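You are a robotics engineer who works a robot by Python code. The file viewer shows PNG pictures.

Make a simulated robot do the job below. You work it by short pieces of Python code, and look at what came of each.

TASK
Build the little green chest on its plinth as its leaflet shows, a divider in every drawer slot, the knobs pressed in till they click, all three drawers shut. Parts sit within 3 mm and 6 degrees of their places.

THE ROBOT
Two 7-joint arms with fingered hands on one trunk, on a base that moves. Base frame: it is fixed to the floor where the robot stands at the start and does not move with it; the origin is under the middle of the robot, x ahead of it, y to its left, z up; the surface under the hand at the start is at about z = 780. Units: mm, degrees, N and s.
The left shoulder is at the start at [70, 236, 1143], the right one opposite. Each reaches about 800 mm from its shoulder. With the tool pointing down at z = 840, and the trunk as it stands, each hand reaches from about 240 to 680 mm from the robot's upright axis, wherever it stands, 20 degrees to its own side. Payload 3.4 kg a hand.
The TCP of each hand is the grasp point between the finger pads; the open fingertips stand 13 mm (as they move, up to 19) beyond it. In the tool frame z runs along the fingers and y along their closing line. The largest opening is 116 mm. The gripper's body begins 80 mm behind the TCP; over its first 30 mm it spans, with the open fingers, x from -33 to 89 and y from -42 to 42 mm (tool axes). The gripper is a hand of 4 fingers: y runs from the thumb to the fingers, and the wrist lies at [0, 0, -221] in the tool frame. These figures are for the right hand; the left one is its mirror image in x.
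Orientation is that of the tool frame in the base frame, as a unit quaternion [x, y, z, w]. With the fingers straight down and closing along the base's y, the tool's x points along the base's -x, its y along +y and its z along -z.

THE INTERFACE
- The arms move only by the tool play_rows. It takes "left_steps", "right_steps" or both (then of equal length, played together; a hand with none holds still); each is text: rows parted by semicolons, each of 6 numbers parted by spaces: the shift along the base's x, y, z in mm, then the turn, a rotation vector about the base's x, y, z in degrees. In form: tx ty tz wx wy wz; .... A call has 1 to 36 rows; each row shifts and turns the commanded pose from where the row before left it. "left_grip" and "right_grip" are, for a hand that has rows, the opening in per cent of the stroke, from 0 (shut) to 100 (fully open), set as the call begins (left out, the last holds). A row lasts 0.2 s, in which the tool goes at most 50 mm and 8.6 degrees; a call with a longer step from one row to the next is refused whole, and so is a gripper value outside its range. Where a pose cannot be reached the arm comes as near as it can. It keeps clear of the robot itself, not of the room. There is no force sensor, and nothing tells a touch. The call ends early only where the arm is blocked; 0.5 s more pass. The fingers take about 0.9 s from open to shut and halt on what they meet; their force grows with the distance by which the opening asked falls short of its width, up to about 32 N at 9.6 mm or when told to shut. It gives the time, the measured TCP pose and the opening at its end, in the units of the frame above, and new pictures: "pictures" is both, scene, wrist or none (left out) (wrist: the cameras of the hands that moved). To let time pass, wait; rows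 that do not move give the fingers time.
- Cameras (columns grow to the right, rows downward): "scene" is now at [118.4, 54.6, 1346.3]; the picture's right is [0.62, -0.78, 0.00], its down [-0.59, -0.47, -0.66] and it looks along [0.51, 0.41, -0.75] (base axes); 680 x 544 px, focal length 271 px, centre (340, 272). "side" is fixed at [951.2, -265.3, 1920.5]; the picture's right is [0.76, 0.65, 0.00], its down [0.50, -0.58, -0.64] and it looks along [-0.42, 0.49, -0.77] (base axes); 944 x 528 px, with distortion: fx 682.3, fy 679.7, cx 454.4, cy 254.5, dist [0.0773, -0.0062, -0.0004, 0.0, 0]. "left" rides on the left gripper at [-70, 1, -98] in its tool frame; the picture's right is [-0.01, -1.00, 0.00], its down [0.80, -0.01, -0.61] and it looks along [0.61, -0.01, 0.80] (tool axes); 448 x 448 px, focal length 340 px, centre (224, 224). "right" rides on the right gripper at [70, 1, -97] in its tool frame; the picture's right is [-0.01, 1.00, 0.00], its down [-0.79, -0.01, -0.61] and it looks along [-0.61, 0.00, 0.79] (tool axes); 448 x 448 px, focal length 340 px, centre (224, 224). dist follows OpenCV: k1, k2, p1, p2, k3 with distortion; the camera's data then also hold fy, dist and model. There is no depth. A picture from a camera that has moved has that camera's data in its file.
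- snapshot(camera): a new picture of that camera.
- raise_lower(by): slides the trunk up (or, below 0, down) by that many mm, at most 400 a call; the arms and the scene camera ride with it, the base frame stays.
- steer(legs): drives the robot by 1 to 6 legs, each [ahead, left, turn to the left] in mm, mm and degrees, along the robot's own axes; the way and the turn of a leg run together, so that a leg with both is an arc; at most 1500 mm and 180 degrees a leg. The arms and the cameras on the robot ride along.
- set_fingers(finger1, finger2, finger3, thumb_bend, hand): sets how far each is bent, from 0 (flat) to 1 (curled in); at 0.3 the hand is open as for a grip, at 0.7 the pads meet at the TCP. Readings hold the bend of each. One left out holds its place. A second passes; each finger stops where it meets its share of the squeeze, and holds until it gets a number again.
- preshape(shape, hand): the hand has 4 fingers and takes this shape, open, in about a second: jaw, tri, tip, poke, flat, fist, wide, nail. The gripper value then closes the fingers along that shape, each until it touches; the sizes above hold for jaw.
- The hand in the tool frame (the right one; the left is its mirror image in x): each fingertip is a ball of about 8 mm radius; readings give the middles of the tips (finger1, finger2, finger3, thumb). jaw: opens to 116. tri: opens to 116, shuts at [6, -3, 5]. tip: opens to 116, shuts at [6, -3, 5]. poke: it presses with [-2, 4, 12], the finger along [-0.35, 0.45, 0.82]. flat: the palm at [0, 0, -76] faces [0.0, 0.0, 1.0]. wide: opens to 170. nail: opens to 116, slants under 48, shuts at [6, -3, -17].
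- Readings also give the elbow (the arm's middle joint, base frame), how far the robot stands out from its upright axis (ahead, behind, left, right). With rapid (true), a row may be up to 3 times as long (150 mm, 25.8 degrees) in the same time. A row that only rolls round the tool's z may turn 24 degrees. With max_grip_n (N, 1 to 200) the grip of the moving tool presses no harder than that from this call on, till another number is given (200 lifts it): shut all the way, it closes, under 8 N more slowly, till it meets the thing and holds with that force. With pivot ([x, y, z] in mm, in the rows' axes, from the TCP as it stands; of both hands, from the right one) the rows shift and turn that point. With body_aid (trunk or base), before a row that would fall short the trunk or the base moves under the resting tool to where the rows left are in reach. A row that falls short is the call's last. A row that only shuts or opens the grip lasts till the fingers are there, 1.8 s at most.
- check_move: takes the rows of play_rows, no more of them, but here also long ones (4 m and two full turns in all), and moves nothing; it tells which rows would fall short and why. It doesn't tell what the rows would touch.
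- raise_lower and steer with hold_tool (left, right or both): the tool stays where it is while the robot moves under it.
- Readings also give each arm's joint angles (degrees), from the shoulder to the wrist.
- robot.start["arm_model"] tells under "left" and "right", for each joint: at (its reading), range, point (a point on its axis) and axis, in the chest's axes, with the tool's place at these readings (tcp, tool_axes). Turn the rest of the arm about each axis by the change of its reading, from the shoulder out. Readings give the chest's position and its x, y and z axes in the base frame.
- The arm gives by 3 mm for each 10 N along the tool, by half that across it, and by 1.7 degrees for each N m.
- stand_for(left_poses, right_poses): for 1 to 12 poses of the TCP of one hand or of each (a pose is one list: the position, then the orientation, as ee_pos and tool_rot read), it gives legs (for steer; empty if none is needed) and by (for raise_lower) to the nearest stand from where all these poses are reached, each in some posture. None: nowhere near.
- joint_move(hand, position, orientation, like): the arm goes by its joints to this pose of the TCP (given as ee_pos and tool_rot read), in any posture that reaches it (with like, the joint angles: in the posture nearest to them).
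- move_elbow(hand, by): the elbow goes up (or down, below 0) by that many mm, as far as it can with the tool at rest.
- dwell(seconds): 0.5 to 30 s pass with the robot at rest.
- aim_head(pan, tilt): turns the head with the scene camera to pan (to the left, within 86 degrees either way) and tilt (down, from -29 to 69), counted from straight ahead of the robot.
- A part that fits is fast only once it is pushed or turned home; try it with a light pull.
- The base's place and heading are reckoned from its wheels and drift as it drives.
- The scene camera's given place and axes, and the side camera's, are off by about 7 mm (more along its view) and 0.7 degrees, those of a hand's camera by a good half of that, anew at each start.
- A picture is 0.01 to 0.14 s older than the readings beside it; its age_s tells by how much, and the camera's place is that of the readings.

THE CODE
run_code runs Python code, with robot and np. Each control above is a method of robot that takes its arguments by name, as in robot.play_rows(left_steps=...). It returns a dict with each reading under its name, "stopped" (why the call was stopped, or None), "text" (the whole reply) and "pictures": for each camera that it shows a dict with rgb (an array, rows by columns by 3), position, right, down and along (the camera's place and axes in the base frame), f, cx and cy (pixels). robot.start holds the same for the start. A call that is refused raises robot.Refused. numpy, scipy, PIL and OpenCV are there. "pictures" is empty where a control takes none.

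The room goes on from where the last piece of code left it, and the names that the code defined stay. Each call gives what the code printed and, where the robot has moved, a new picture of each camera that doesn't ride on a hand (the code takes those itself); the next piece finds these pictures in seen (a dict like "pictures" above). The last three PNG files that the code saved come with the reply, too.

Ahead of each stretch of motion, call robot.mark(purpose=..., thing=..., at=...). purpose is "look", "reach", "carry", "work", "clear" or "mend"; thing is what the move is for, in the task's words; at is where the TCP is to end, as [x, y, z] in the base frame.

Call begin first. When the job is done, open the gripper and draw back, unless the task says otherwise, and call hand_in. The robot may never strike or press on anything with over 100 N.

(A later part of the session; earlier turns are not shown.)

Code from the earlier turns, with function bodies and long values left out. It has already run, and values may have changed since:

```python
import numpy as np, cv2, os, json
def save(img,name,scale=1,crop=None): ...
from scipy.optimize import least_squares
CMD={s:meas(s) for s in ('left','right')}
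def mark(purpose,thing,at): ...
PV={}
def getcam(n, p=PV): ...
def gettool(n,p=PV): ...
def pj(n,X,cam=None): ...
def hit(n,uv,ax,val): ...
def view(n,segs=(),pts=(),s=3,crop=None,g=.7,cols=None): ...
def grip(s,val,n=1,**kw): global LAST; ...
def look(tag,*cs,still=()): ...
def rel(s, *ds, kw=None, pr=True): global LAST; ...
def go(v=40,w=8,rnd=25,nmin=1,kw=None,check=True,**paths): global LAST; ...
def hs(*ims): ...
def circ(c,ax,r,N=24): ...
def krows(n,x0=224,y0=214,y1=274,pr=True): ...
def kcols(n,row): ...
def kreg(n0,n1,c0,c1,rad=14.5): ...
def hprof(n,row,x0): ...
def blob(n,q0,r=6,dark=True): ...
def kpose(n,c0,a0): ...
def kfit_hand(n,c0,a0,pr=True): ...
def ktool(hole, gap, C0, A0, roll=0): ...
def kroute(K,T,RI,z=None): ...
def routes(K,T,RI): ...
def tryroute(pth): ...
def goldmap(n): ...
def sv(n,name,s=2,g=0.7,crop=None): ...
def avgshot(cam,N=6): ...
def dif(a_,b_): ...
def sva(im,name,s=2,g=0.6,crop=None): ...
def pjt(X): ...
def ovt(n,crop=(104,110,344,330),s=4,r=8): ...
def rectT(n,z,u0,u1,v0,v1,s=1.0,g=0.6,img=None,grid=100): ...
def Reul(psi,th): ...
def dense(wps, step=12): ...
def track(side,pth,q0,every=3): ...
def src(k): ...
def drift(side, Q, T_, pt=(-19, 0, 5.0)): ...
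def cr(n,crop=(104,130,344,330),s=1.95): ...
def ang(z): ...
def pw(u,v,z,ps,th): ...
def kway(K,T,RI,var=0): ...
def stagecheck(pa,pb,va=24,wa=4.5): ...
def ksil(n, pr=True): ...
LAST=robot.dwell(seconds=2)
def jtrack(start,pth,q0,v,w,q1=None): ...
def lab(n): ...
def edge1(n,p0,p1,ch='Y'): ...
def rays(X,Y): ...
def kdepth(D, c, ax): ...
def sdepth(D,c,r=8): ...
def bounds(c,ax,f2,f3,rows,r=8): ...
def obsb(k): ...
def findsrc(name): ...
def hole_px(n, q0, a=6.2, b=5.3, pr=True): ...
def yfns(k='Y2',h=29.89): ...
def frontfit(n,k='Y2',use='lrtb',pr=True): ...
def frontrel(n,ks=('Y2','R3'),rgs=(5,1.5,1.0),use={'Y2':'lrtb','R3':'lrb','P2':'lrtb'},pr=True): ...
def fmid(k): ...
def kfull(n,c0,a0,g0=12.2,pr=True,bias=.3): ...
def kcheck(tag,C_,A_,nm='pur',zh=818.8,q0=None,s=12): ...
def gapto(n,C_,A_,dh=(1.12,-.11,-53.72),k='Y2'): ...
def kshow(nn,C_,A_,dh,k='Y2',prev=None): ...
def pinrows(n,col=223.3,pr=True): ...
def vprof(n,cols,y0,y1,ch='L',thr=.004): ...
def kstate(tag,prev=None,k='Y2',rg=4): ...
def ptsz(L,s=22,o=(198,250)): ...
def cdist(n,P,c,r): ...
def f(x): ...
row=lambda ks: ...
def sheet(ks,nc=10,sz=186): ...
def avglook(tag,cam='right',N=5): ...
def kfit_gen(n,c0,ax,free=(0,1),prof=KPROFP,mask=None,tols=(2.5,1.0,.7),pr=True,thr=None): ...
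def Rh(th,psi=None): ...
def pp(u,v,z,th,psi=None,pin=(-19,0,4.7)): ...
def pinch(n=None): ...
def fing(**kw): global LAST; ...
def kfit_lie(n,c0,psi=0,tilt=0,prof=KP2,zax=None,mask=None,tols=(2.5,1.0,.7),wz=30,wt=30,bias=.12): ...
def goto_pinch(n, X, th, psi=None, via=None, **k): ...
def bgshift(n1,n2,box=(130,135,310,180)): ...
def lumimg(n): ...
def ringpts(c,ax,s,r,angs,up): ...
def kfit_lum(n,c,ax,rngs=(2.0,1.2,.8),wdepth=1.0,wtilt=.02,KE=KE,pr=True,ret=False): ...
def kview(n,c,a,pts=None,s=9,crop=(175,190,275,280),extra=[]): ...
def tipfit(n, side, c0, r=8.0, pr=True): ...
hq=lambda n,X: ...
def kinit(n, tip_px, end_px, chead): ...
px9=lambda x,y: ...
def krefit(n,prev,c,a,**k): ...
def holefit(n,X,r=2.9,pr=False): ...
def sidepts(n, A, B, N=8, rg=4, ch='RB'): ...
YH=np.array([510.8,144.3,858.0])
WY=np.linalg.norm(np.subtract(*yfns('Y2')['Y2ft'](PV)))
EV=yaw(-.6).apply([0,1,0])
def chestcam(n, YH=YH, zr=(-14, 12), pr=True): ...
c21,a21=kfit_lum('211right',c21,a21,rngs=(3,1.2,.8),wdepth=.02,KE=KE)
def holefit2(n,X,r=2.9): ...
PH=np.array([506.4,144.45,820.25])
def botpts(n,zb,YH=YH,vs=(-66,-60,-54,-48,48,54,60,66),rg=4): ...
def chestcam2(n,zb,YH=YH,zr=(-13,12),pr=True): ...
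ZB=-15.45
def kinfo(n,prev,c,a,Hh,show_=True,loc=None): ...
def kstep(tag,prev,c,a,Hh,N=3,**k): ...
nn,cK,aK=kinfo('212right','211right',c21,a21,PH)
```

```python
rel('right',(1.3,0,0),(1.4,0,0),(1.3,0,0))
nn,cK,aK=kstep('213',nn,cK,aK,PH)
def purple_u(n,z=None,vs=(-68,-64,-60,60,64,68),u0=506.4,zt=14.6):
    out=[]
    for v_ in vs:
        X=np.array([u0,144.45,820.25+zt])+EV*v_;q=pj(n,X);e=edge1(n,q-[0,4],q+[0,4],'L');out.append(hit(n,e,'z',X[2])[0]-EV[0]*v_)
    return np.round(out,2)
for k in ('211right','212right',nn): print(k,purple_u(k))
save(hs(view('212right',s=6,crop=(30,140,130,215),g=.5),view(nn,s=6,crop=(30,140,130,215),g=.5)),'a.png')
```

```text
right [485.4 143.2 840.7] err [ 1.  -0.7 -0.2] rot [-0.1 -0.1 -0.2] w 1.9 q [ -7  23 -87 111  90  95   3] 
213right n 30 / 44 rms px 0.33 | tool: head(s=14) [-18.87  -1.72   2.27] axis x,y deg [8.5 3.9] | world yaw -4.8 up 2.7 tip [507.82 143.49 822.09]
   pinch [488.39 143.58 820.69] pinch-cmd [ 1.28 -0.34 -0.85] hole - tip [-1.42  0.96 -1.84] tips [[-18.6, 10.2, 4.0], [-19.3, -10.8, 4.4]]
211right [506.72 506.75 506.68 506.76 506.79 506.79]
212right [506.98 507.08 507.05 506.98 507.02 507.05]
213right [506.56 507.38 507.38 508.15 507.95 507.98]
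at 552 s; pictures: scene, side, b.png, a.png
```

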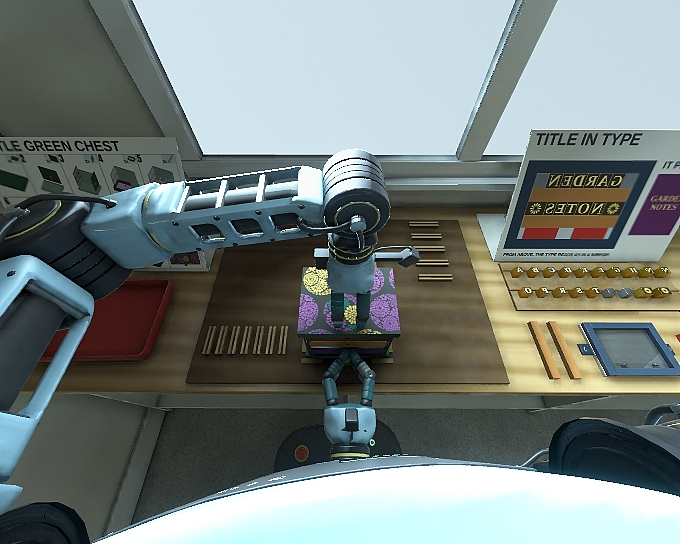

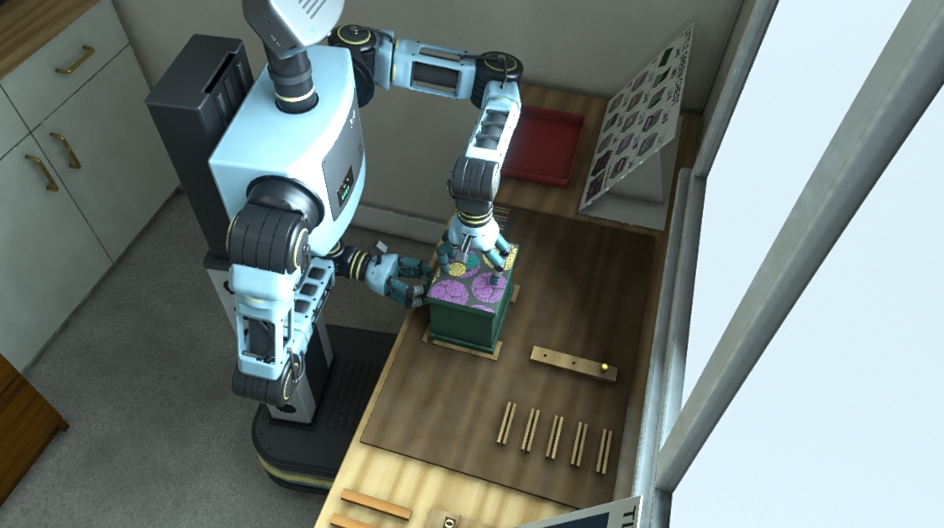

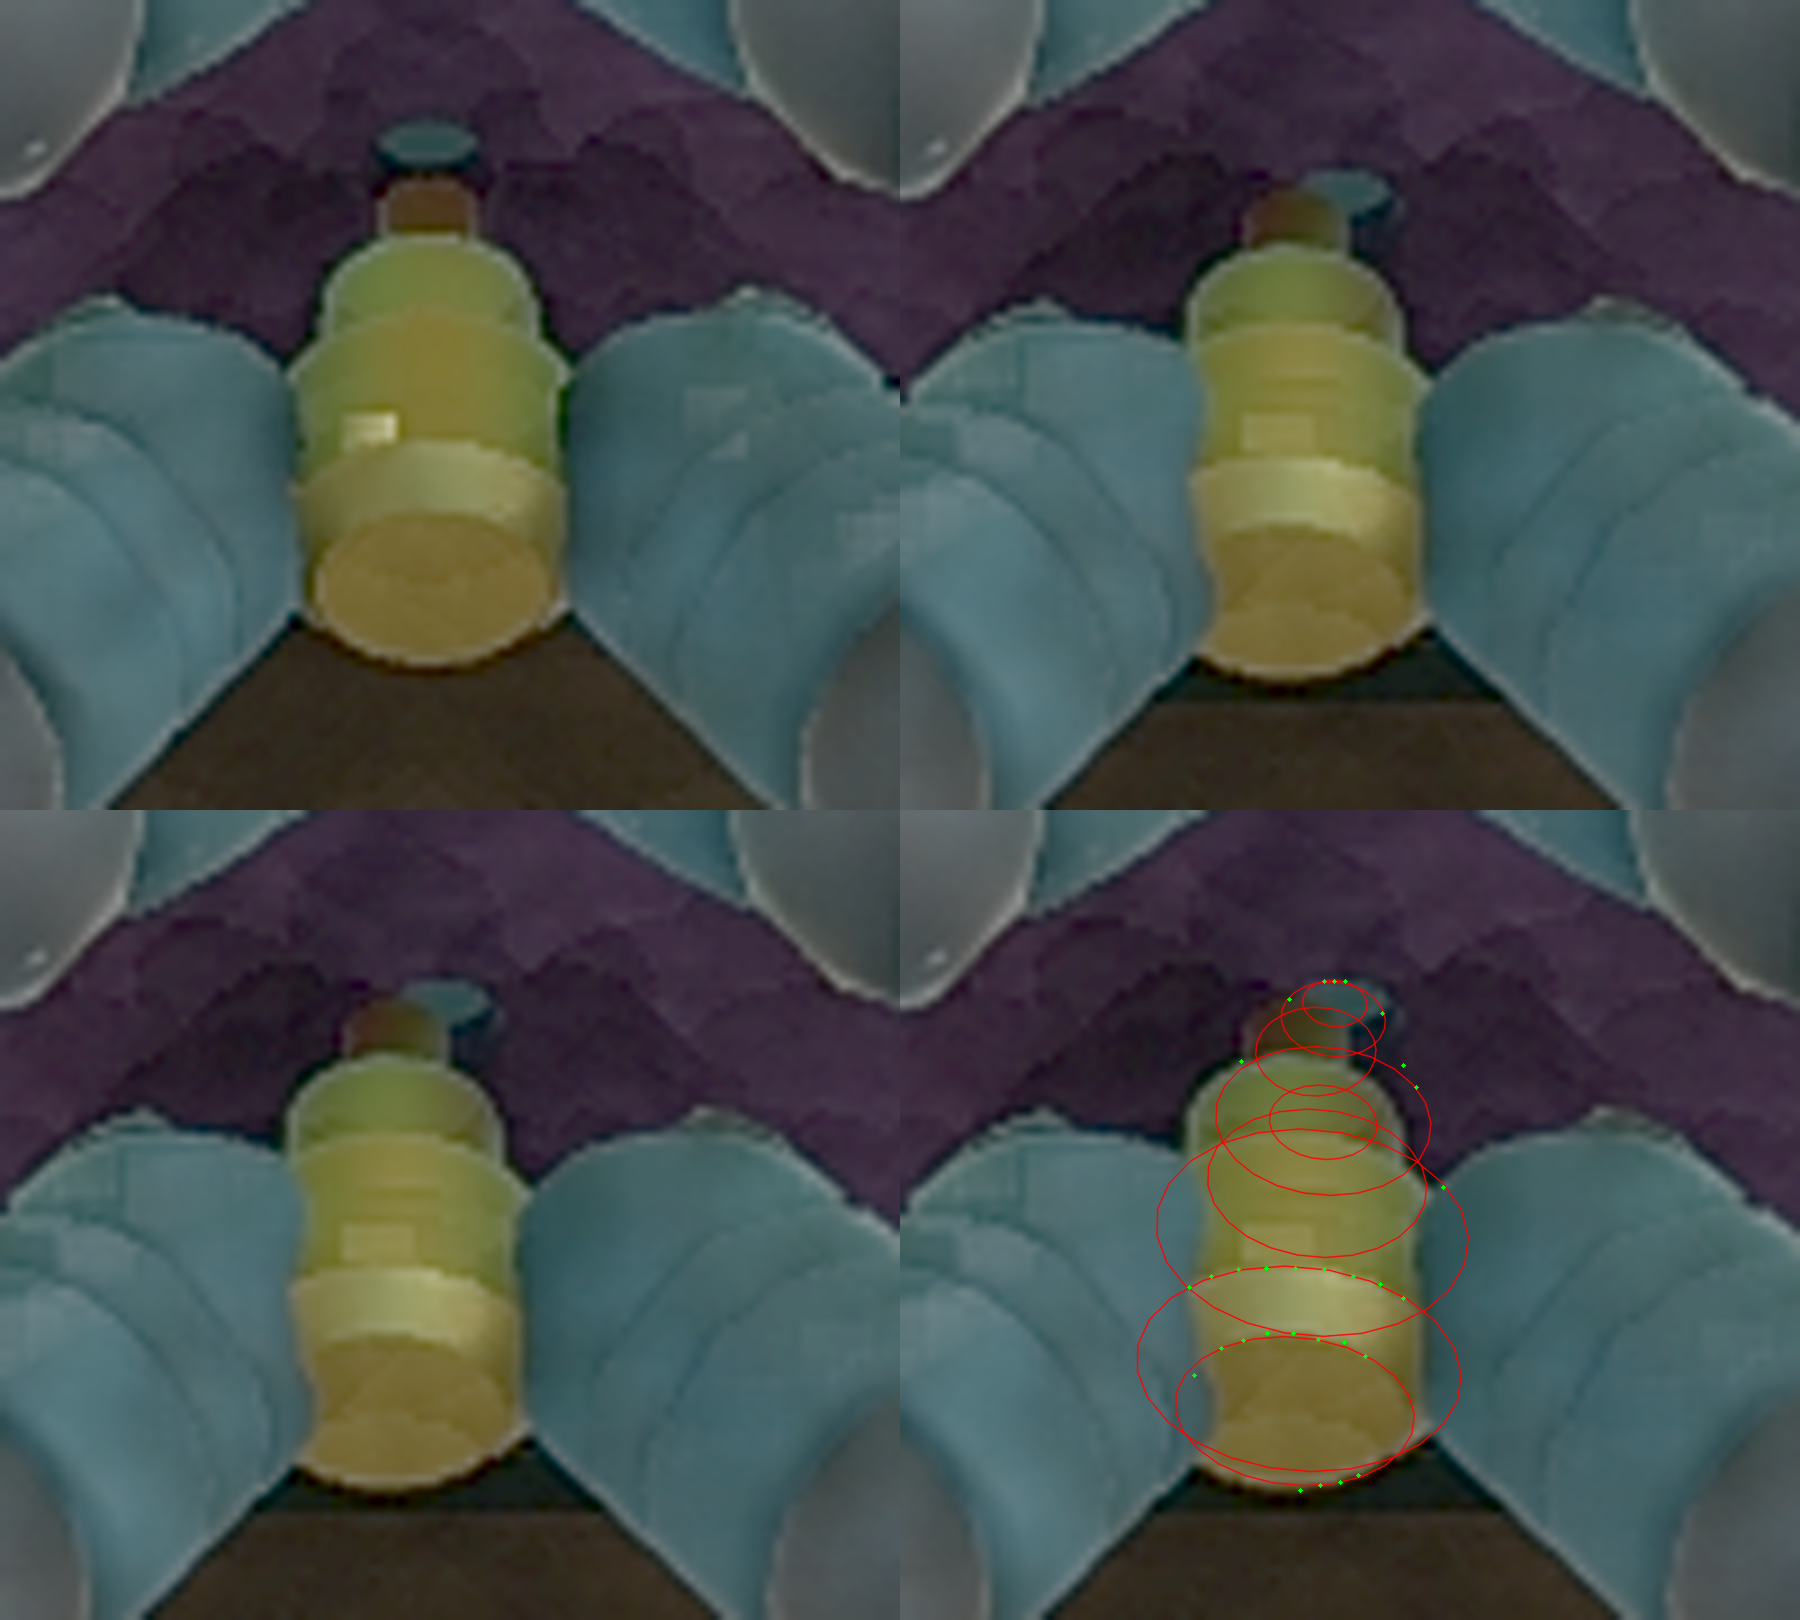

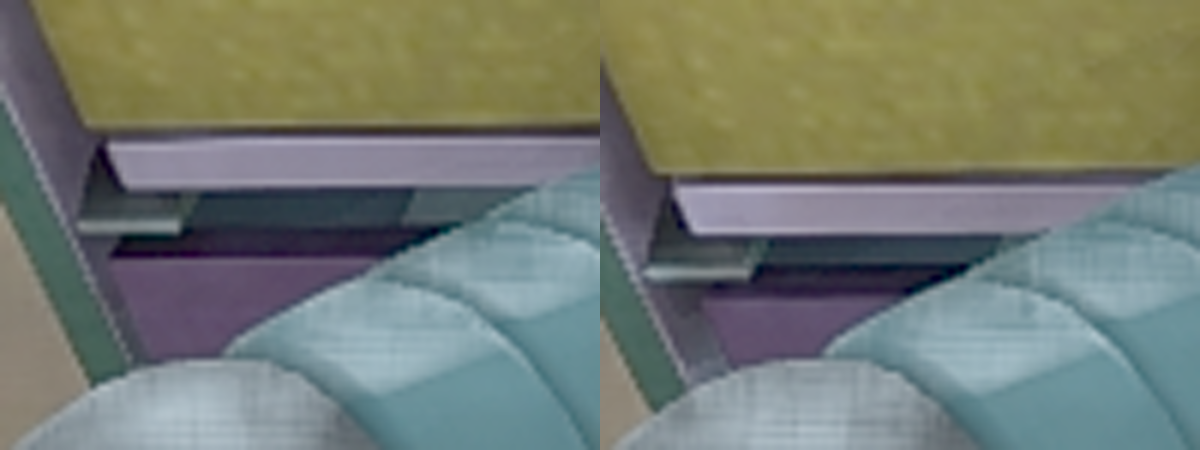

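```python
S=[]
for i in range(4):
    r=robot.snapshot(camera='right');S.append(r['pictures']['right']['rgb'].astype(np.float32));print(r.get('time'),r.get('right_fingertips'))
print([np.abs(s_[200:270,200:250]-S[0][200:270,200:250]).mean().round(2) for s_ in S])
nn=avglook('214',N=6);chestcam2(nn,ZB)
c0,a0=kinit(nn,px9(395,186),px9(395,526),((-19.3,-1.7,3),(6,0)))
KE2=[(-6.8,2.5,np.array([-90,-70,70,90.]),0),(0,5,np.array([-80,-60,-45,45,60,80.]),0),(14.8,7,np.arange(-30,31,10.),1),(17,5.1,np.arange(-48,49,12.),-1),(17,5.1,np.array([150,160,170,180,190,200,210.]),0)]
c_,a_,pt=kfit_lum(nn,c0,a0,rngs=(1.2,.8,.8),ret=True,wdepth=.1,KE=KE2);save(kview(nn,c_,a_,pt),'b.png')
save(hs(view('212right',s=22,crop=(202,196,244,226),g=.45),view(nn,s=22,crop=(202,196,244,226),g=.45)),'a.png')
save(hs(view('212right',s=2.1,g=.5),view(nn,s=2.1,g=.5)),'c.png')
```

```text
None None
None None
None None
None None
[np.float32(0.0), np.float32(1.36), np.float32(1.13), np.float32(1.38)]
214right shift [ 0.15 -0.18 -0.21] [8, 8] 8 rms 0.15
214right n 32 / 33 rms px 0.14 | tool: head(s=14) [-19.95  -2.31   2.84] axis x,y deg [ 6.1 -0.3] | world yaw -0.7 up 0.3 tip [508.44 145.65 820.03]
at 560 s; pictures: b.png, a.png, c.png
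```

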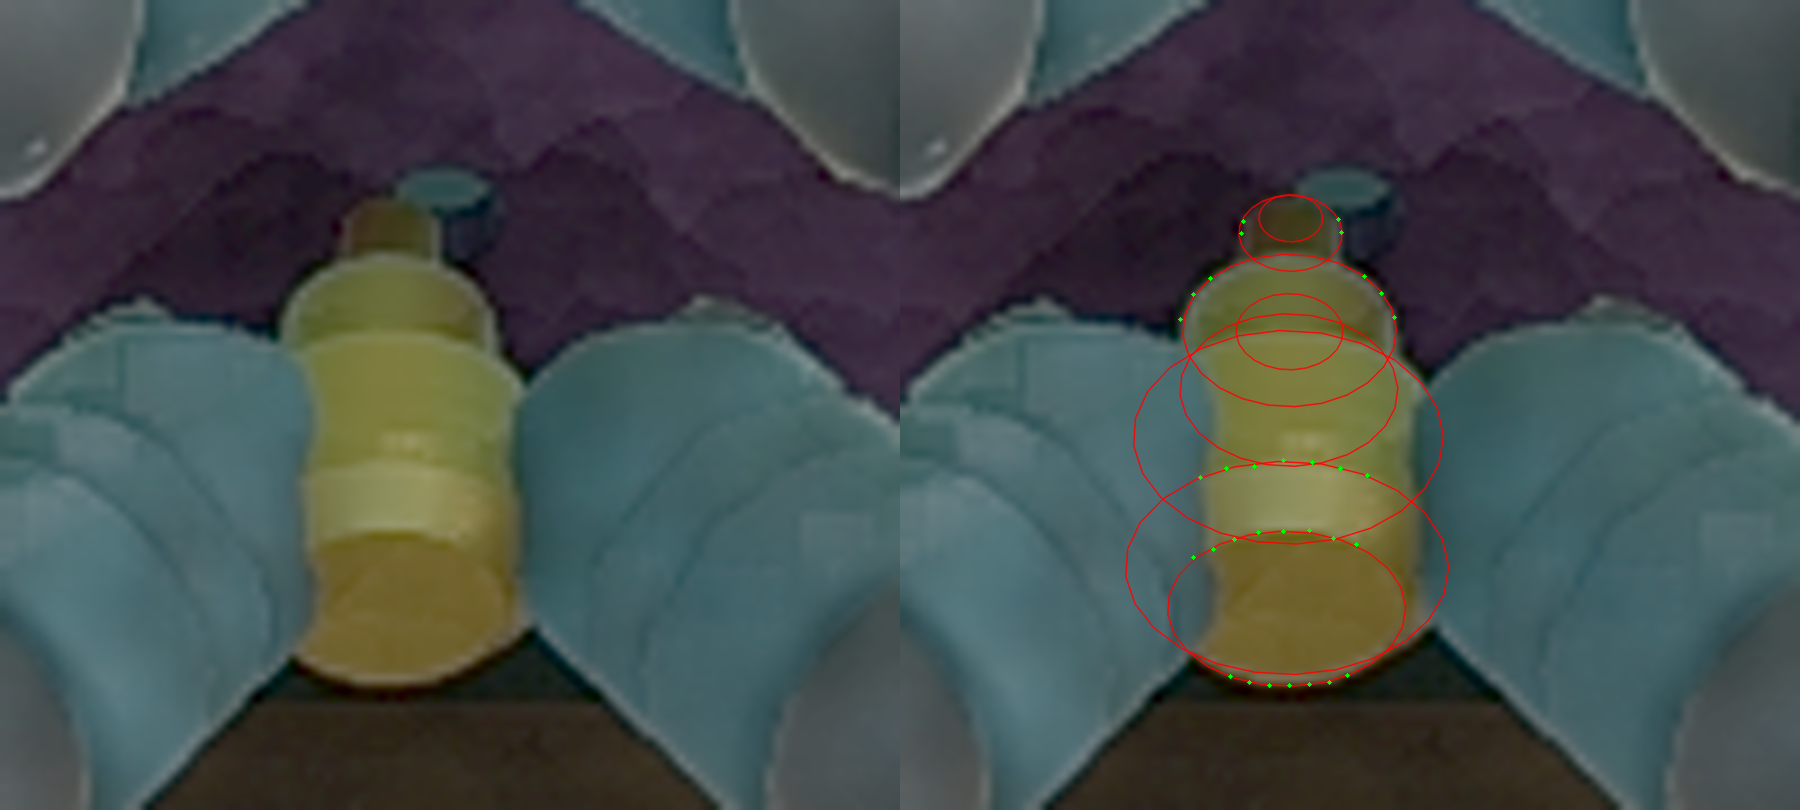

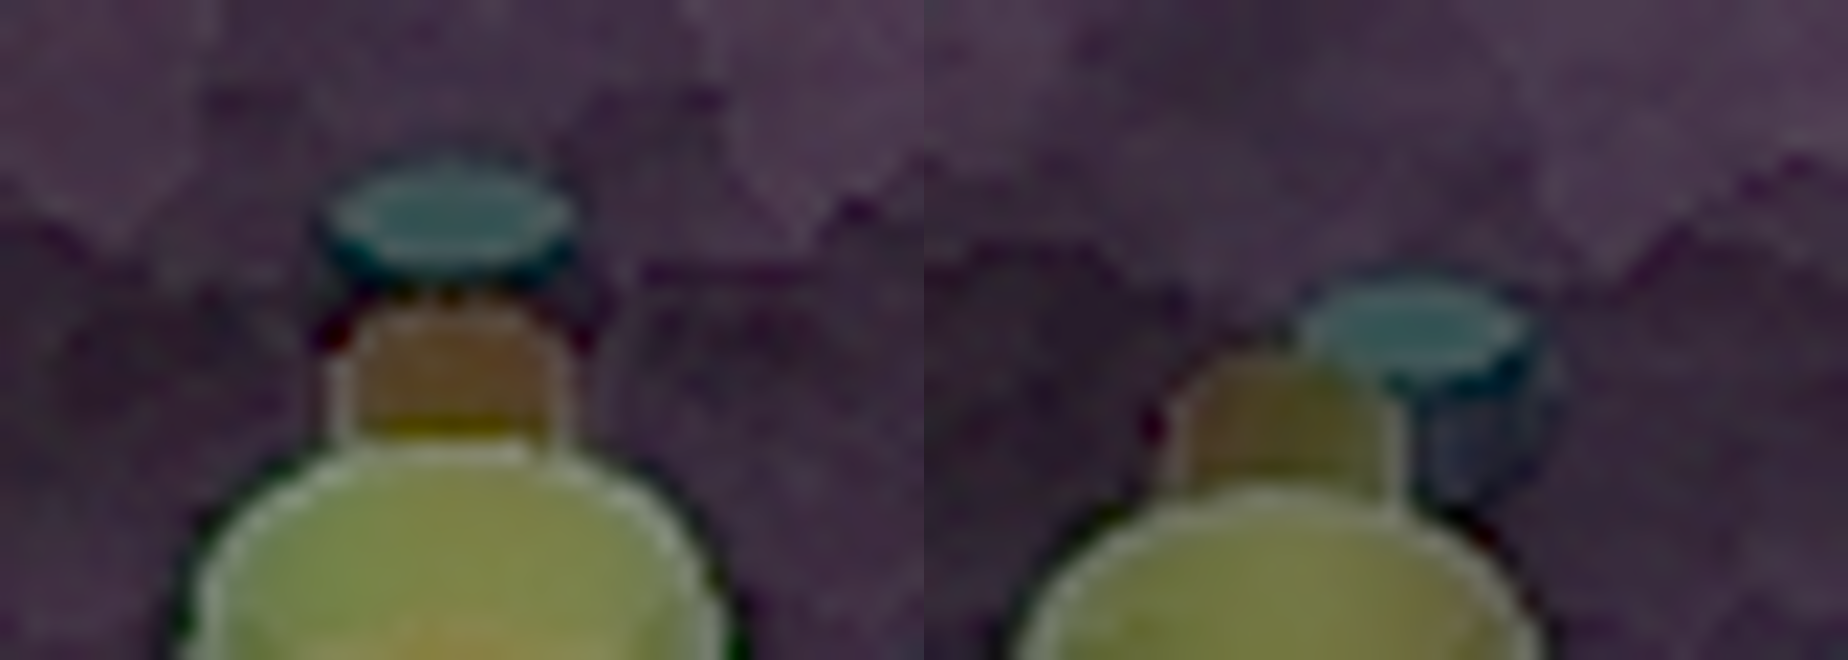

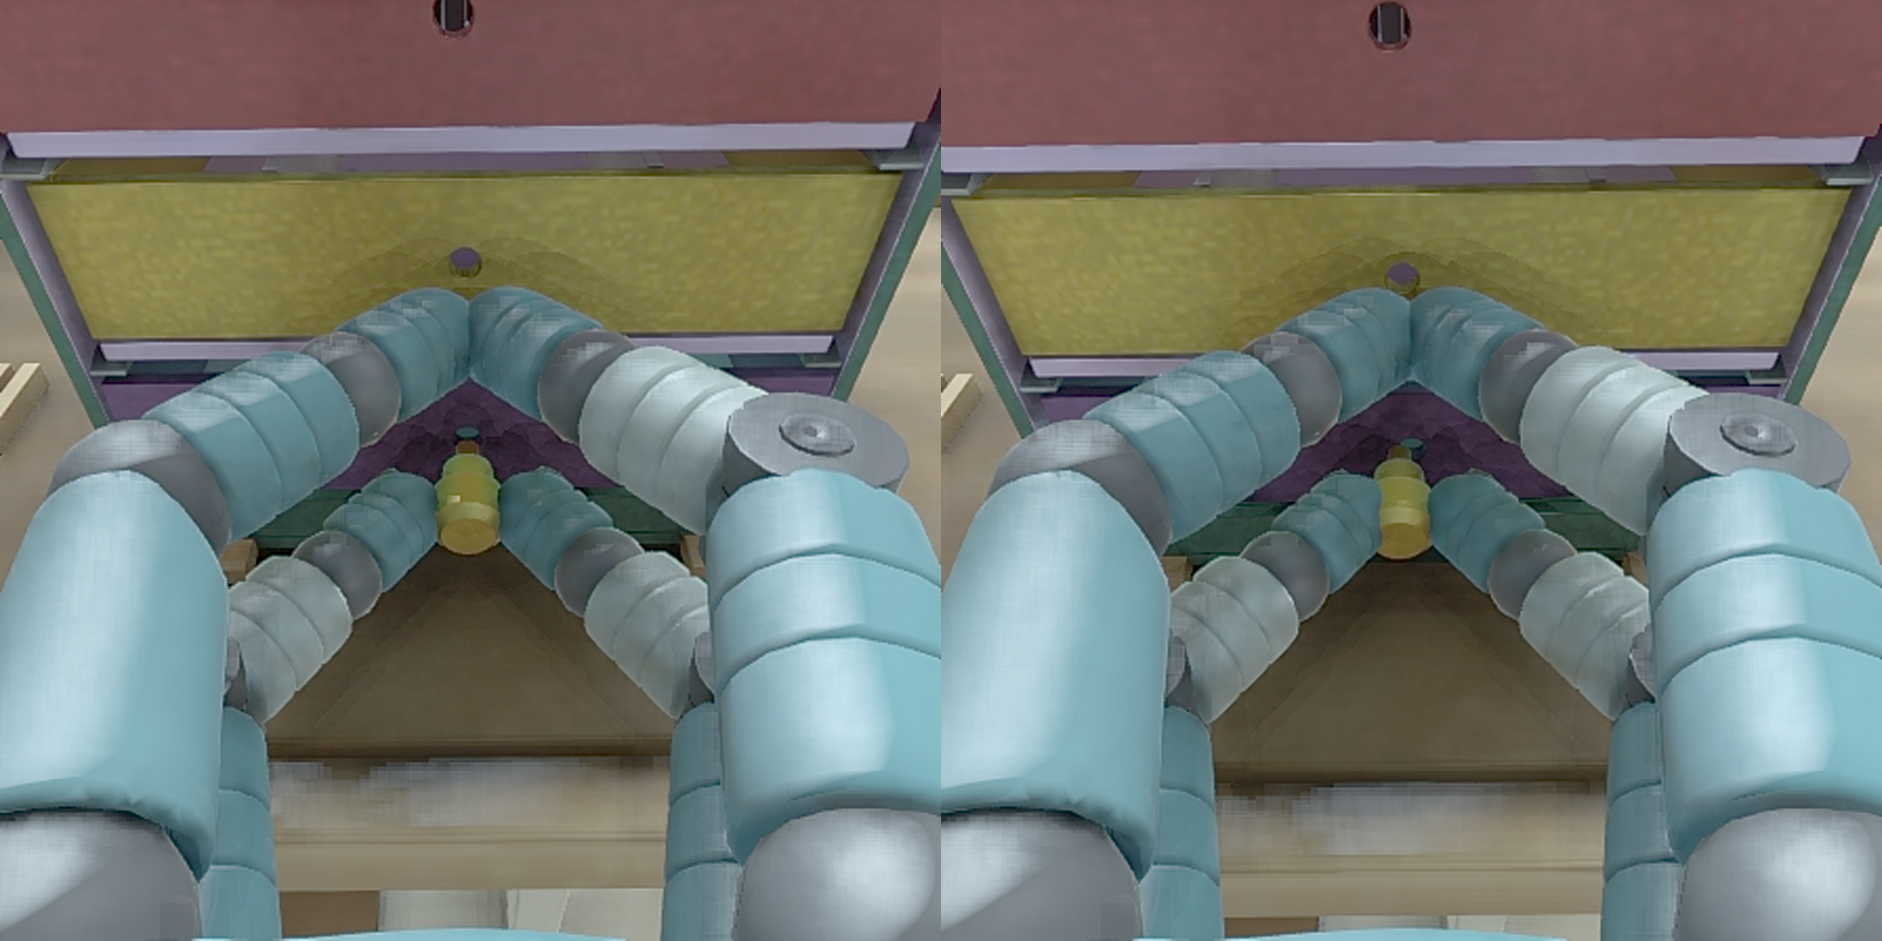

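```python
mark('mend','knob',CMD['right'][0]+[-2.5,0,0])
rel('right',(0,0,0),(-1.2,0,0),(-1.3,0,0),(0,0,0),kw=dict(max_grip_n=4))
print(LAST['right_fingertips'])
look('215','right');nn='215right';chestcam2(nn,ZB)
save(hs(view('214right',s=9,crop=(175,190,275,280),g=.5),view(nn,s=9,crop=(175,190,275,280),g=.5)),'b.png')
```

```text
right [482.4 143.5 841.2] err [ 0.5 -0.4  0.3] rot [-0.1 -0.1 -0.2] w 2.0 q [ -7  23 -87 111  90  95   2] 
[[19.9, 5.8, 3.6], [-18.6, 10.2, 4.0], [-18.8, -11.8, 4.4], [18.9, -6.9, 3.8]]
215right shift [ 0.79 -0.42  0.01] [8, 8] 8 rms 0.31
at 562 s; pictures: scene, side, b.png
```

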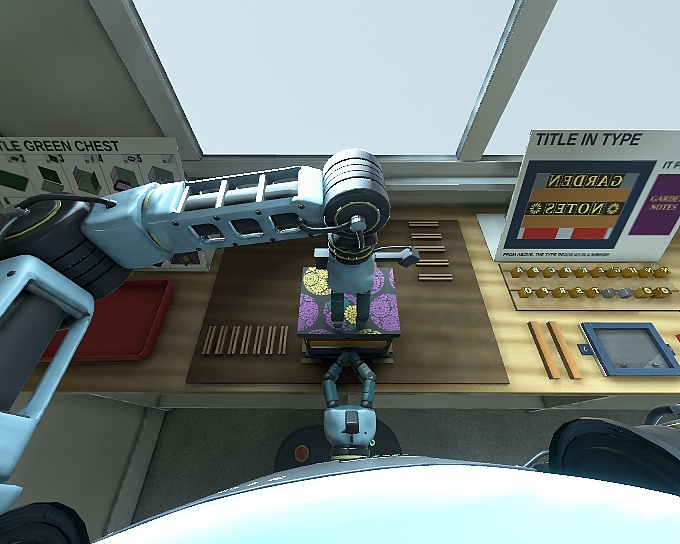

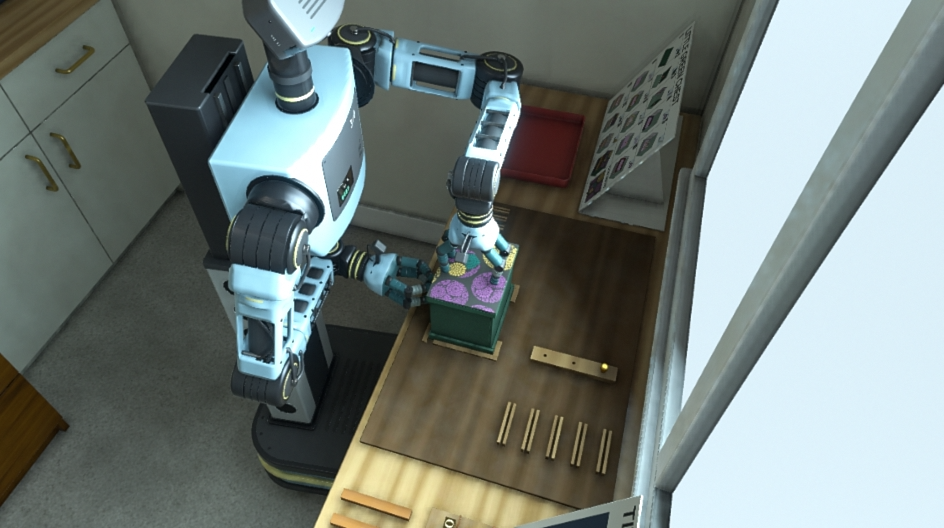

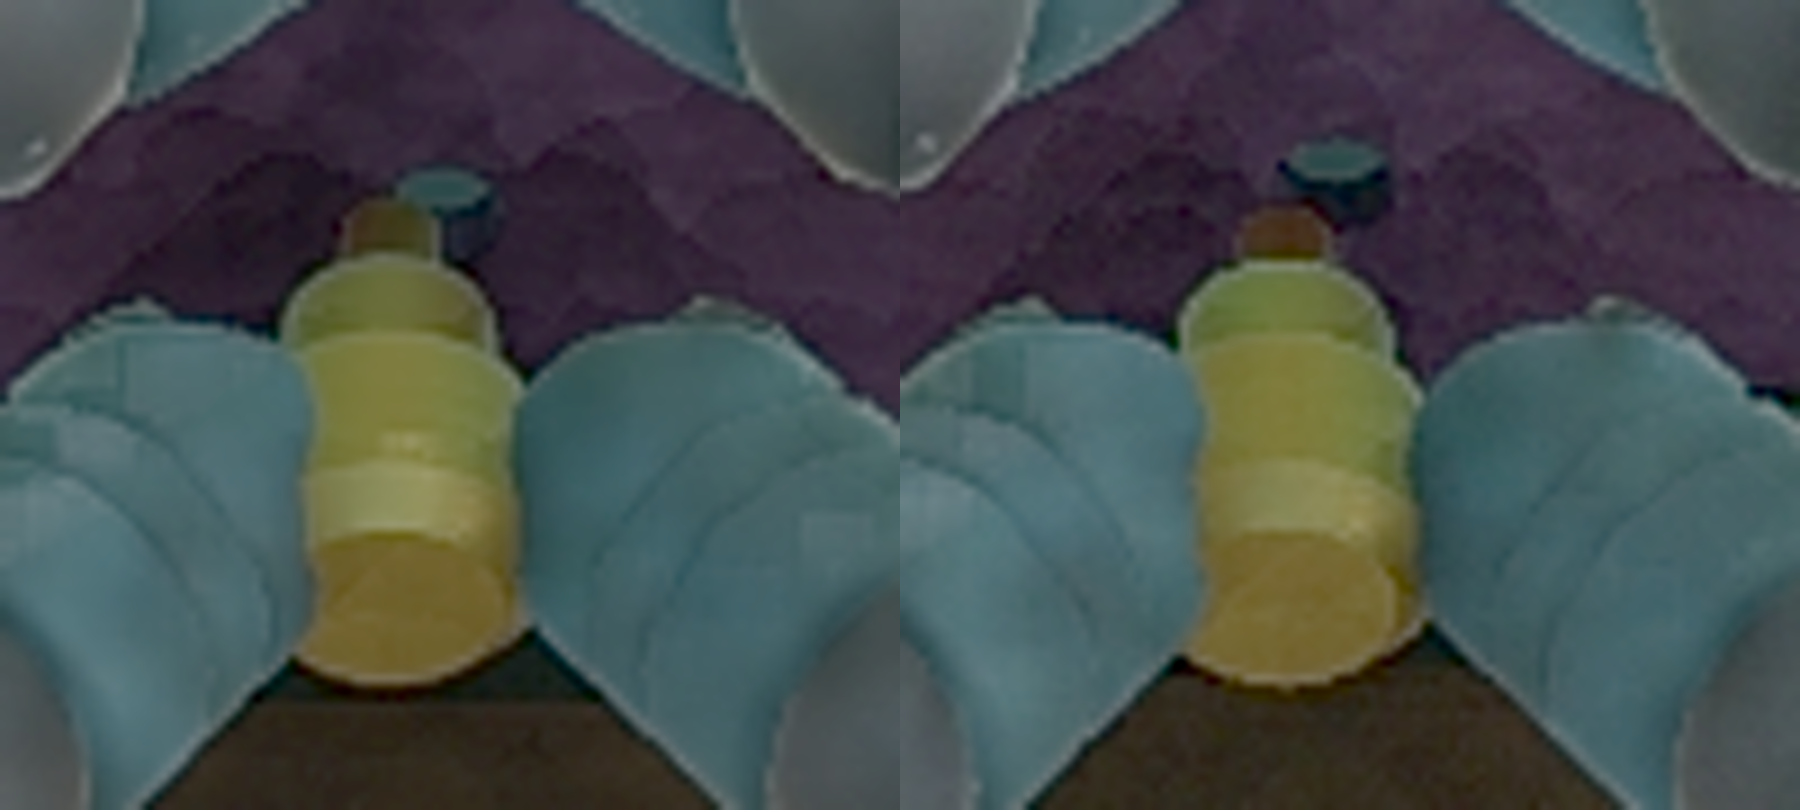

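```python
rel('right',(0,0,0),(0,0,0),(0,0,0),(0,0,0),kw=dict(max_grip_n=2))
print(LAST['right_fingertips'])
look('216','right');nn='216right';chestcam2(nn,ZB)
save(hs(view('215right',s=9,crop=(175,190,275,280),g=.5),view(nn,s=9,crop=(175,190,275,280),g=.5)),'b.png')
```

```text
right [482.2 143.4 841. ] err [ 0.3 -0.6  0.1] rot [-0.1 -0.1 -0.2] w 1.4 q [ -7  23 -87 111  90  95   2] 
[[19.2, 6.7, 3.7], [-18.7, 11.5, 4.8], [-18.8, -11.8, 4.4], [18.8, -6.6, 4.0]]
216right shift [ 0.9  -0.37  0.11] [8, 8] 8 rms 0.28
at 567 s; pictures: scene, side, b.png
```

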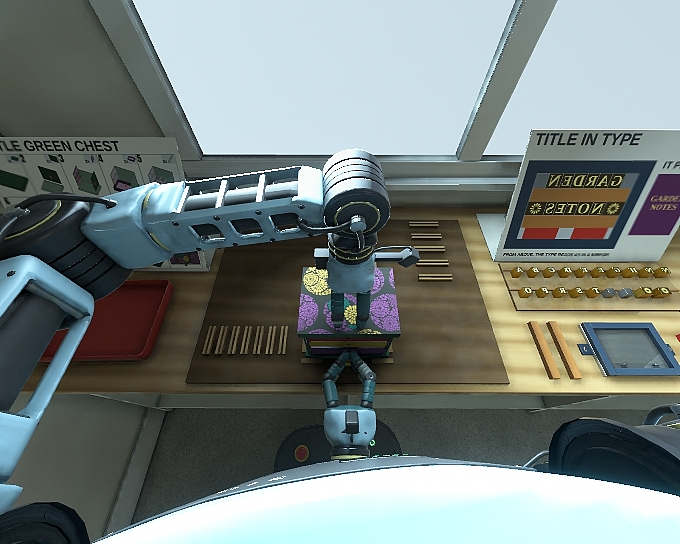

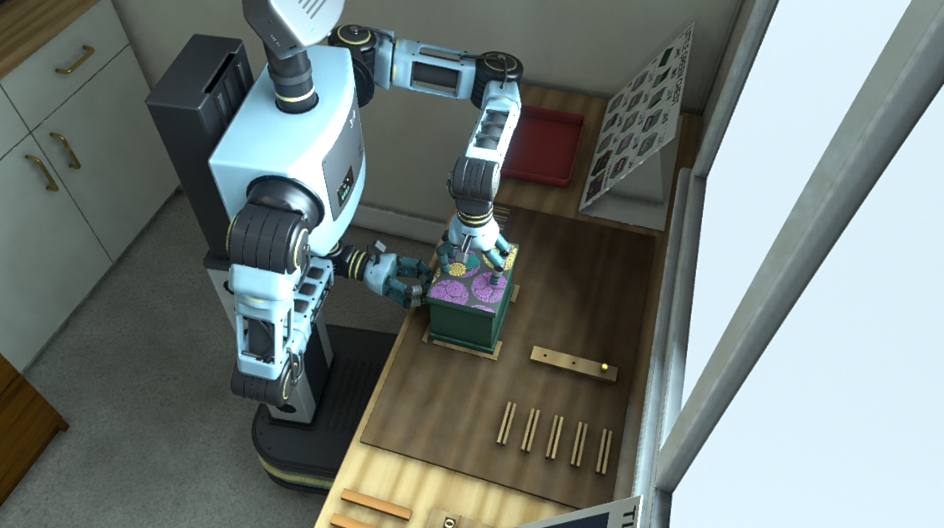

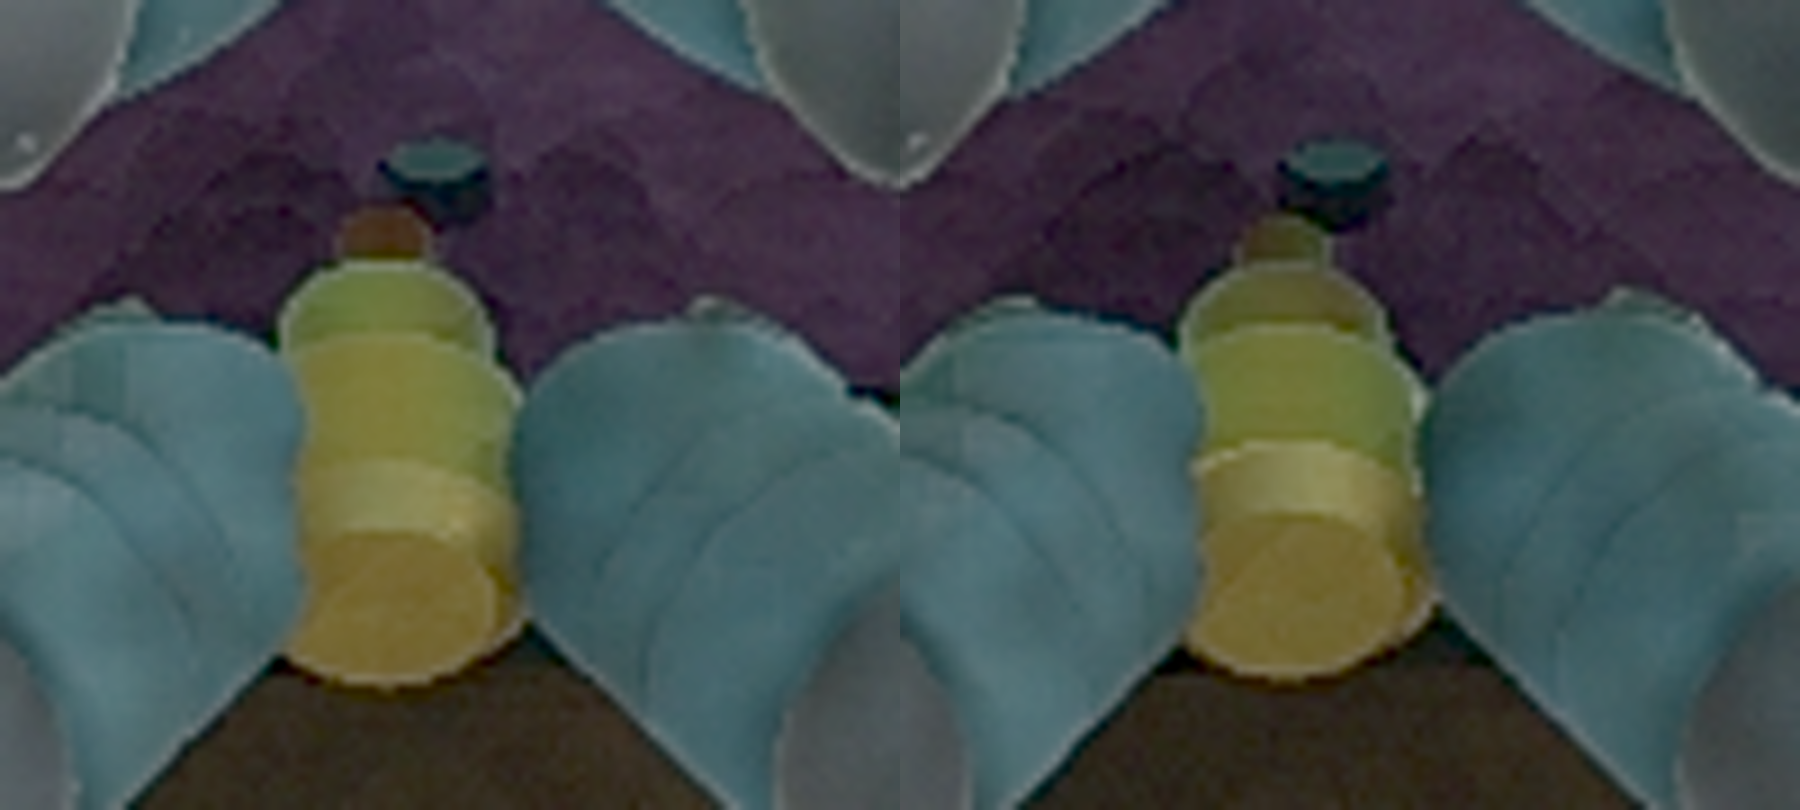

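```python
nn=avglook('217',N=3);chestcam2(nn,ZB)
c0,a0=kinit(nn,px9(385,214),px9(395,513),((-19.8,-2.3,3),(2,0)))
KE2=[(-6.8,2.5,np.array([-90,-70,-50,70,90.]),0),(0,5,np.array([-80,-60,-45,45,60,80.]),0),(7,7,np.array([-20,0,20.]),1),(14.8,7,np.arange(-30,31,10.),1),(17,5.1,np.arange(-48,49,12.),-1),(17,5.1,np.array([150,160,170,180,190,200,210.]),0)]
cK,aK,pt=kfit_lum(nn,c0,a0,rngs=(1.5,.8,.8),ret=True,wdepth=.1,KE=KE2);save(kview(nn,cK,aK,pt),'b.png')
for k in ('211right','215right','216right',nn):
    chestcam2(k,ZB,pr=False);q=holefit2(k,np.array([507,143.8,820.25]))[0];print(k,q.round(2),hit(k,q,'z',820.25).round(2),purple_u(k),pinch(k).round(2))
for k in ('212right','214right','215right',nn):
    print(k,'outer rims',edge1(k,(186,221),(186,230),'RB').round(2),edge1(k,(262,221),(262,232),'RB').round(2),'V',edge1(k,(183,275),(205,275),'RB').round(2),edge1(k,(243,275),(262,275),'RB').round(2))
```

```text
217right shift [ 0.89 -0.37  0.1 ] [8, 8] 8 rms 0.22
217right n 32 / 37 rms px 0.13 | tool: head(s=14) [-19.94  -2.48   3.4 ] axis x,y deg [-1.4 -0.8] | world yaw 0.0 up -7.2 tip [506.12 145.79 817.65]
211right [222.14 199.71] [506.49 144.41 820.25] [506.86 506.9  506.82 506.9  506.94 506.94] [480.86 144.26 817.64]
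215right [-9330.43   213.08] [ 719.95 8093.3   820.25] [504.79 505.38 505.67 508.34 508.4  508.47] [485.72 143.31 821.2 ]
216right [222.92 210.43] [508.23 143.19 820.25] [505.01 505.24 506.3  508.37 508.37 508.06] [485.75 143.29 821.21]
217right [222.84 210.37] [508.25 143.23 820.25] [504.98 505.21 506.27 508.37 508.3  507.96] [485.74 143.29 821.2 ]
212right outer rims [186.  223.6] [262.   223.45] V [192.35 275.  ] [254.8 275. ]
214right outer rims [186.   222.85] [262.   229.25] V [195.7 275. ] [249.2 275. ]
215right outer rims [186.   224.45] [262.  225.3] V [194. 275.] [249.35 275.  ]
217right outer rims [186.  223.5] [262.  227.2] V [193.25 275.  ] [251.65 275.  ]
at 570 s; pictures: b.png
```

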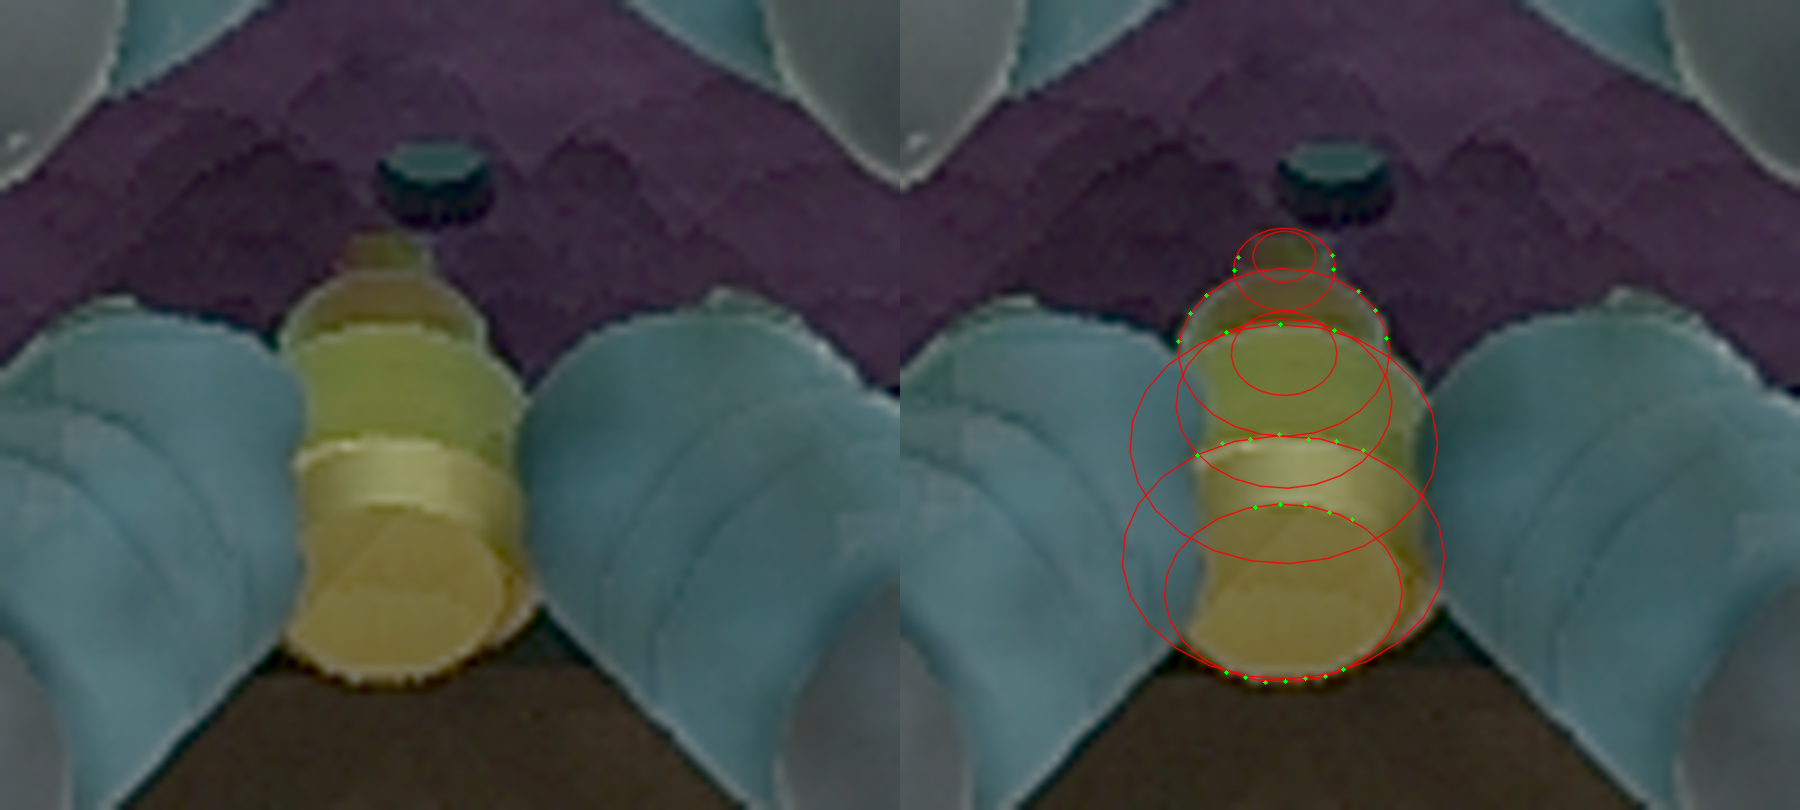

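```python
p,R=CMD['right'];dz=795.3-(cK-12*aK)[2];print(dz)
mark('mend','knob',p+[-10,0,dz])
go(right=[(p+[-9,0,-4],R),(p+[-10,0,dz+3],R),(p+[-10,0,dz-1],R)],v=8,rnd=4,kw=dict(max_grip_n=4))
grip('right',19,n=2,max_grip_n=9)
nn=avglook('218',N=3)
save(view(nn,s=9,crop=(175,190,275,280),g=.5),'b.png');save(view(nn,s=3,g=.55),'a.png')
```

```text
-24.84743537979034
right [472.3 144.5 815. ] err [ 0.4  0.5 -0.1] rot [-0.1 -0.3 -0.3] w 1.5 q [ -8  22 -88 105  90  96   7] 
right [472.4 144.7 814.5] err [ 0.5  0.7 -0.6] rot [-0.1 -0.1 -0.1] w 21.7 q [ -8  21 -88 105  90  96   7] 
[[18.6, 19.1, 4.6], [-19.2, 19.1, 5.0], [-19.2, -18.9, 4.4], [18.4, -19.3, 5.3]]
at 573 s; pictures: scene, side, b.png, a.png
```

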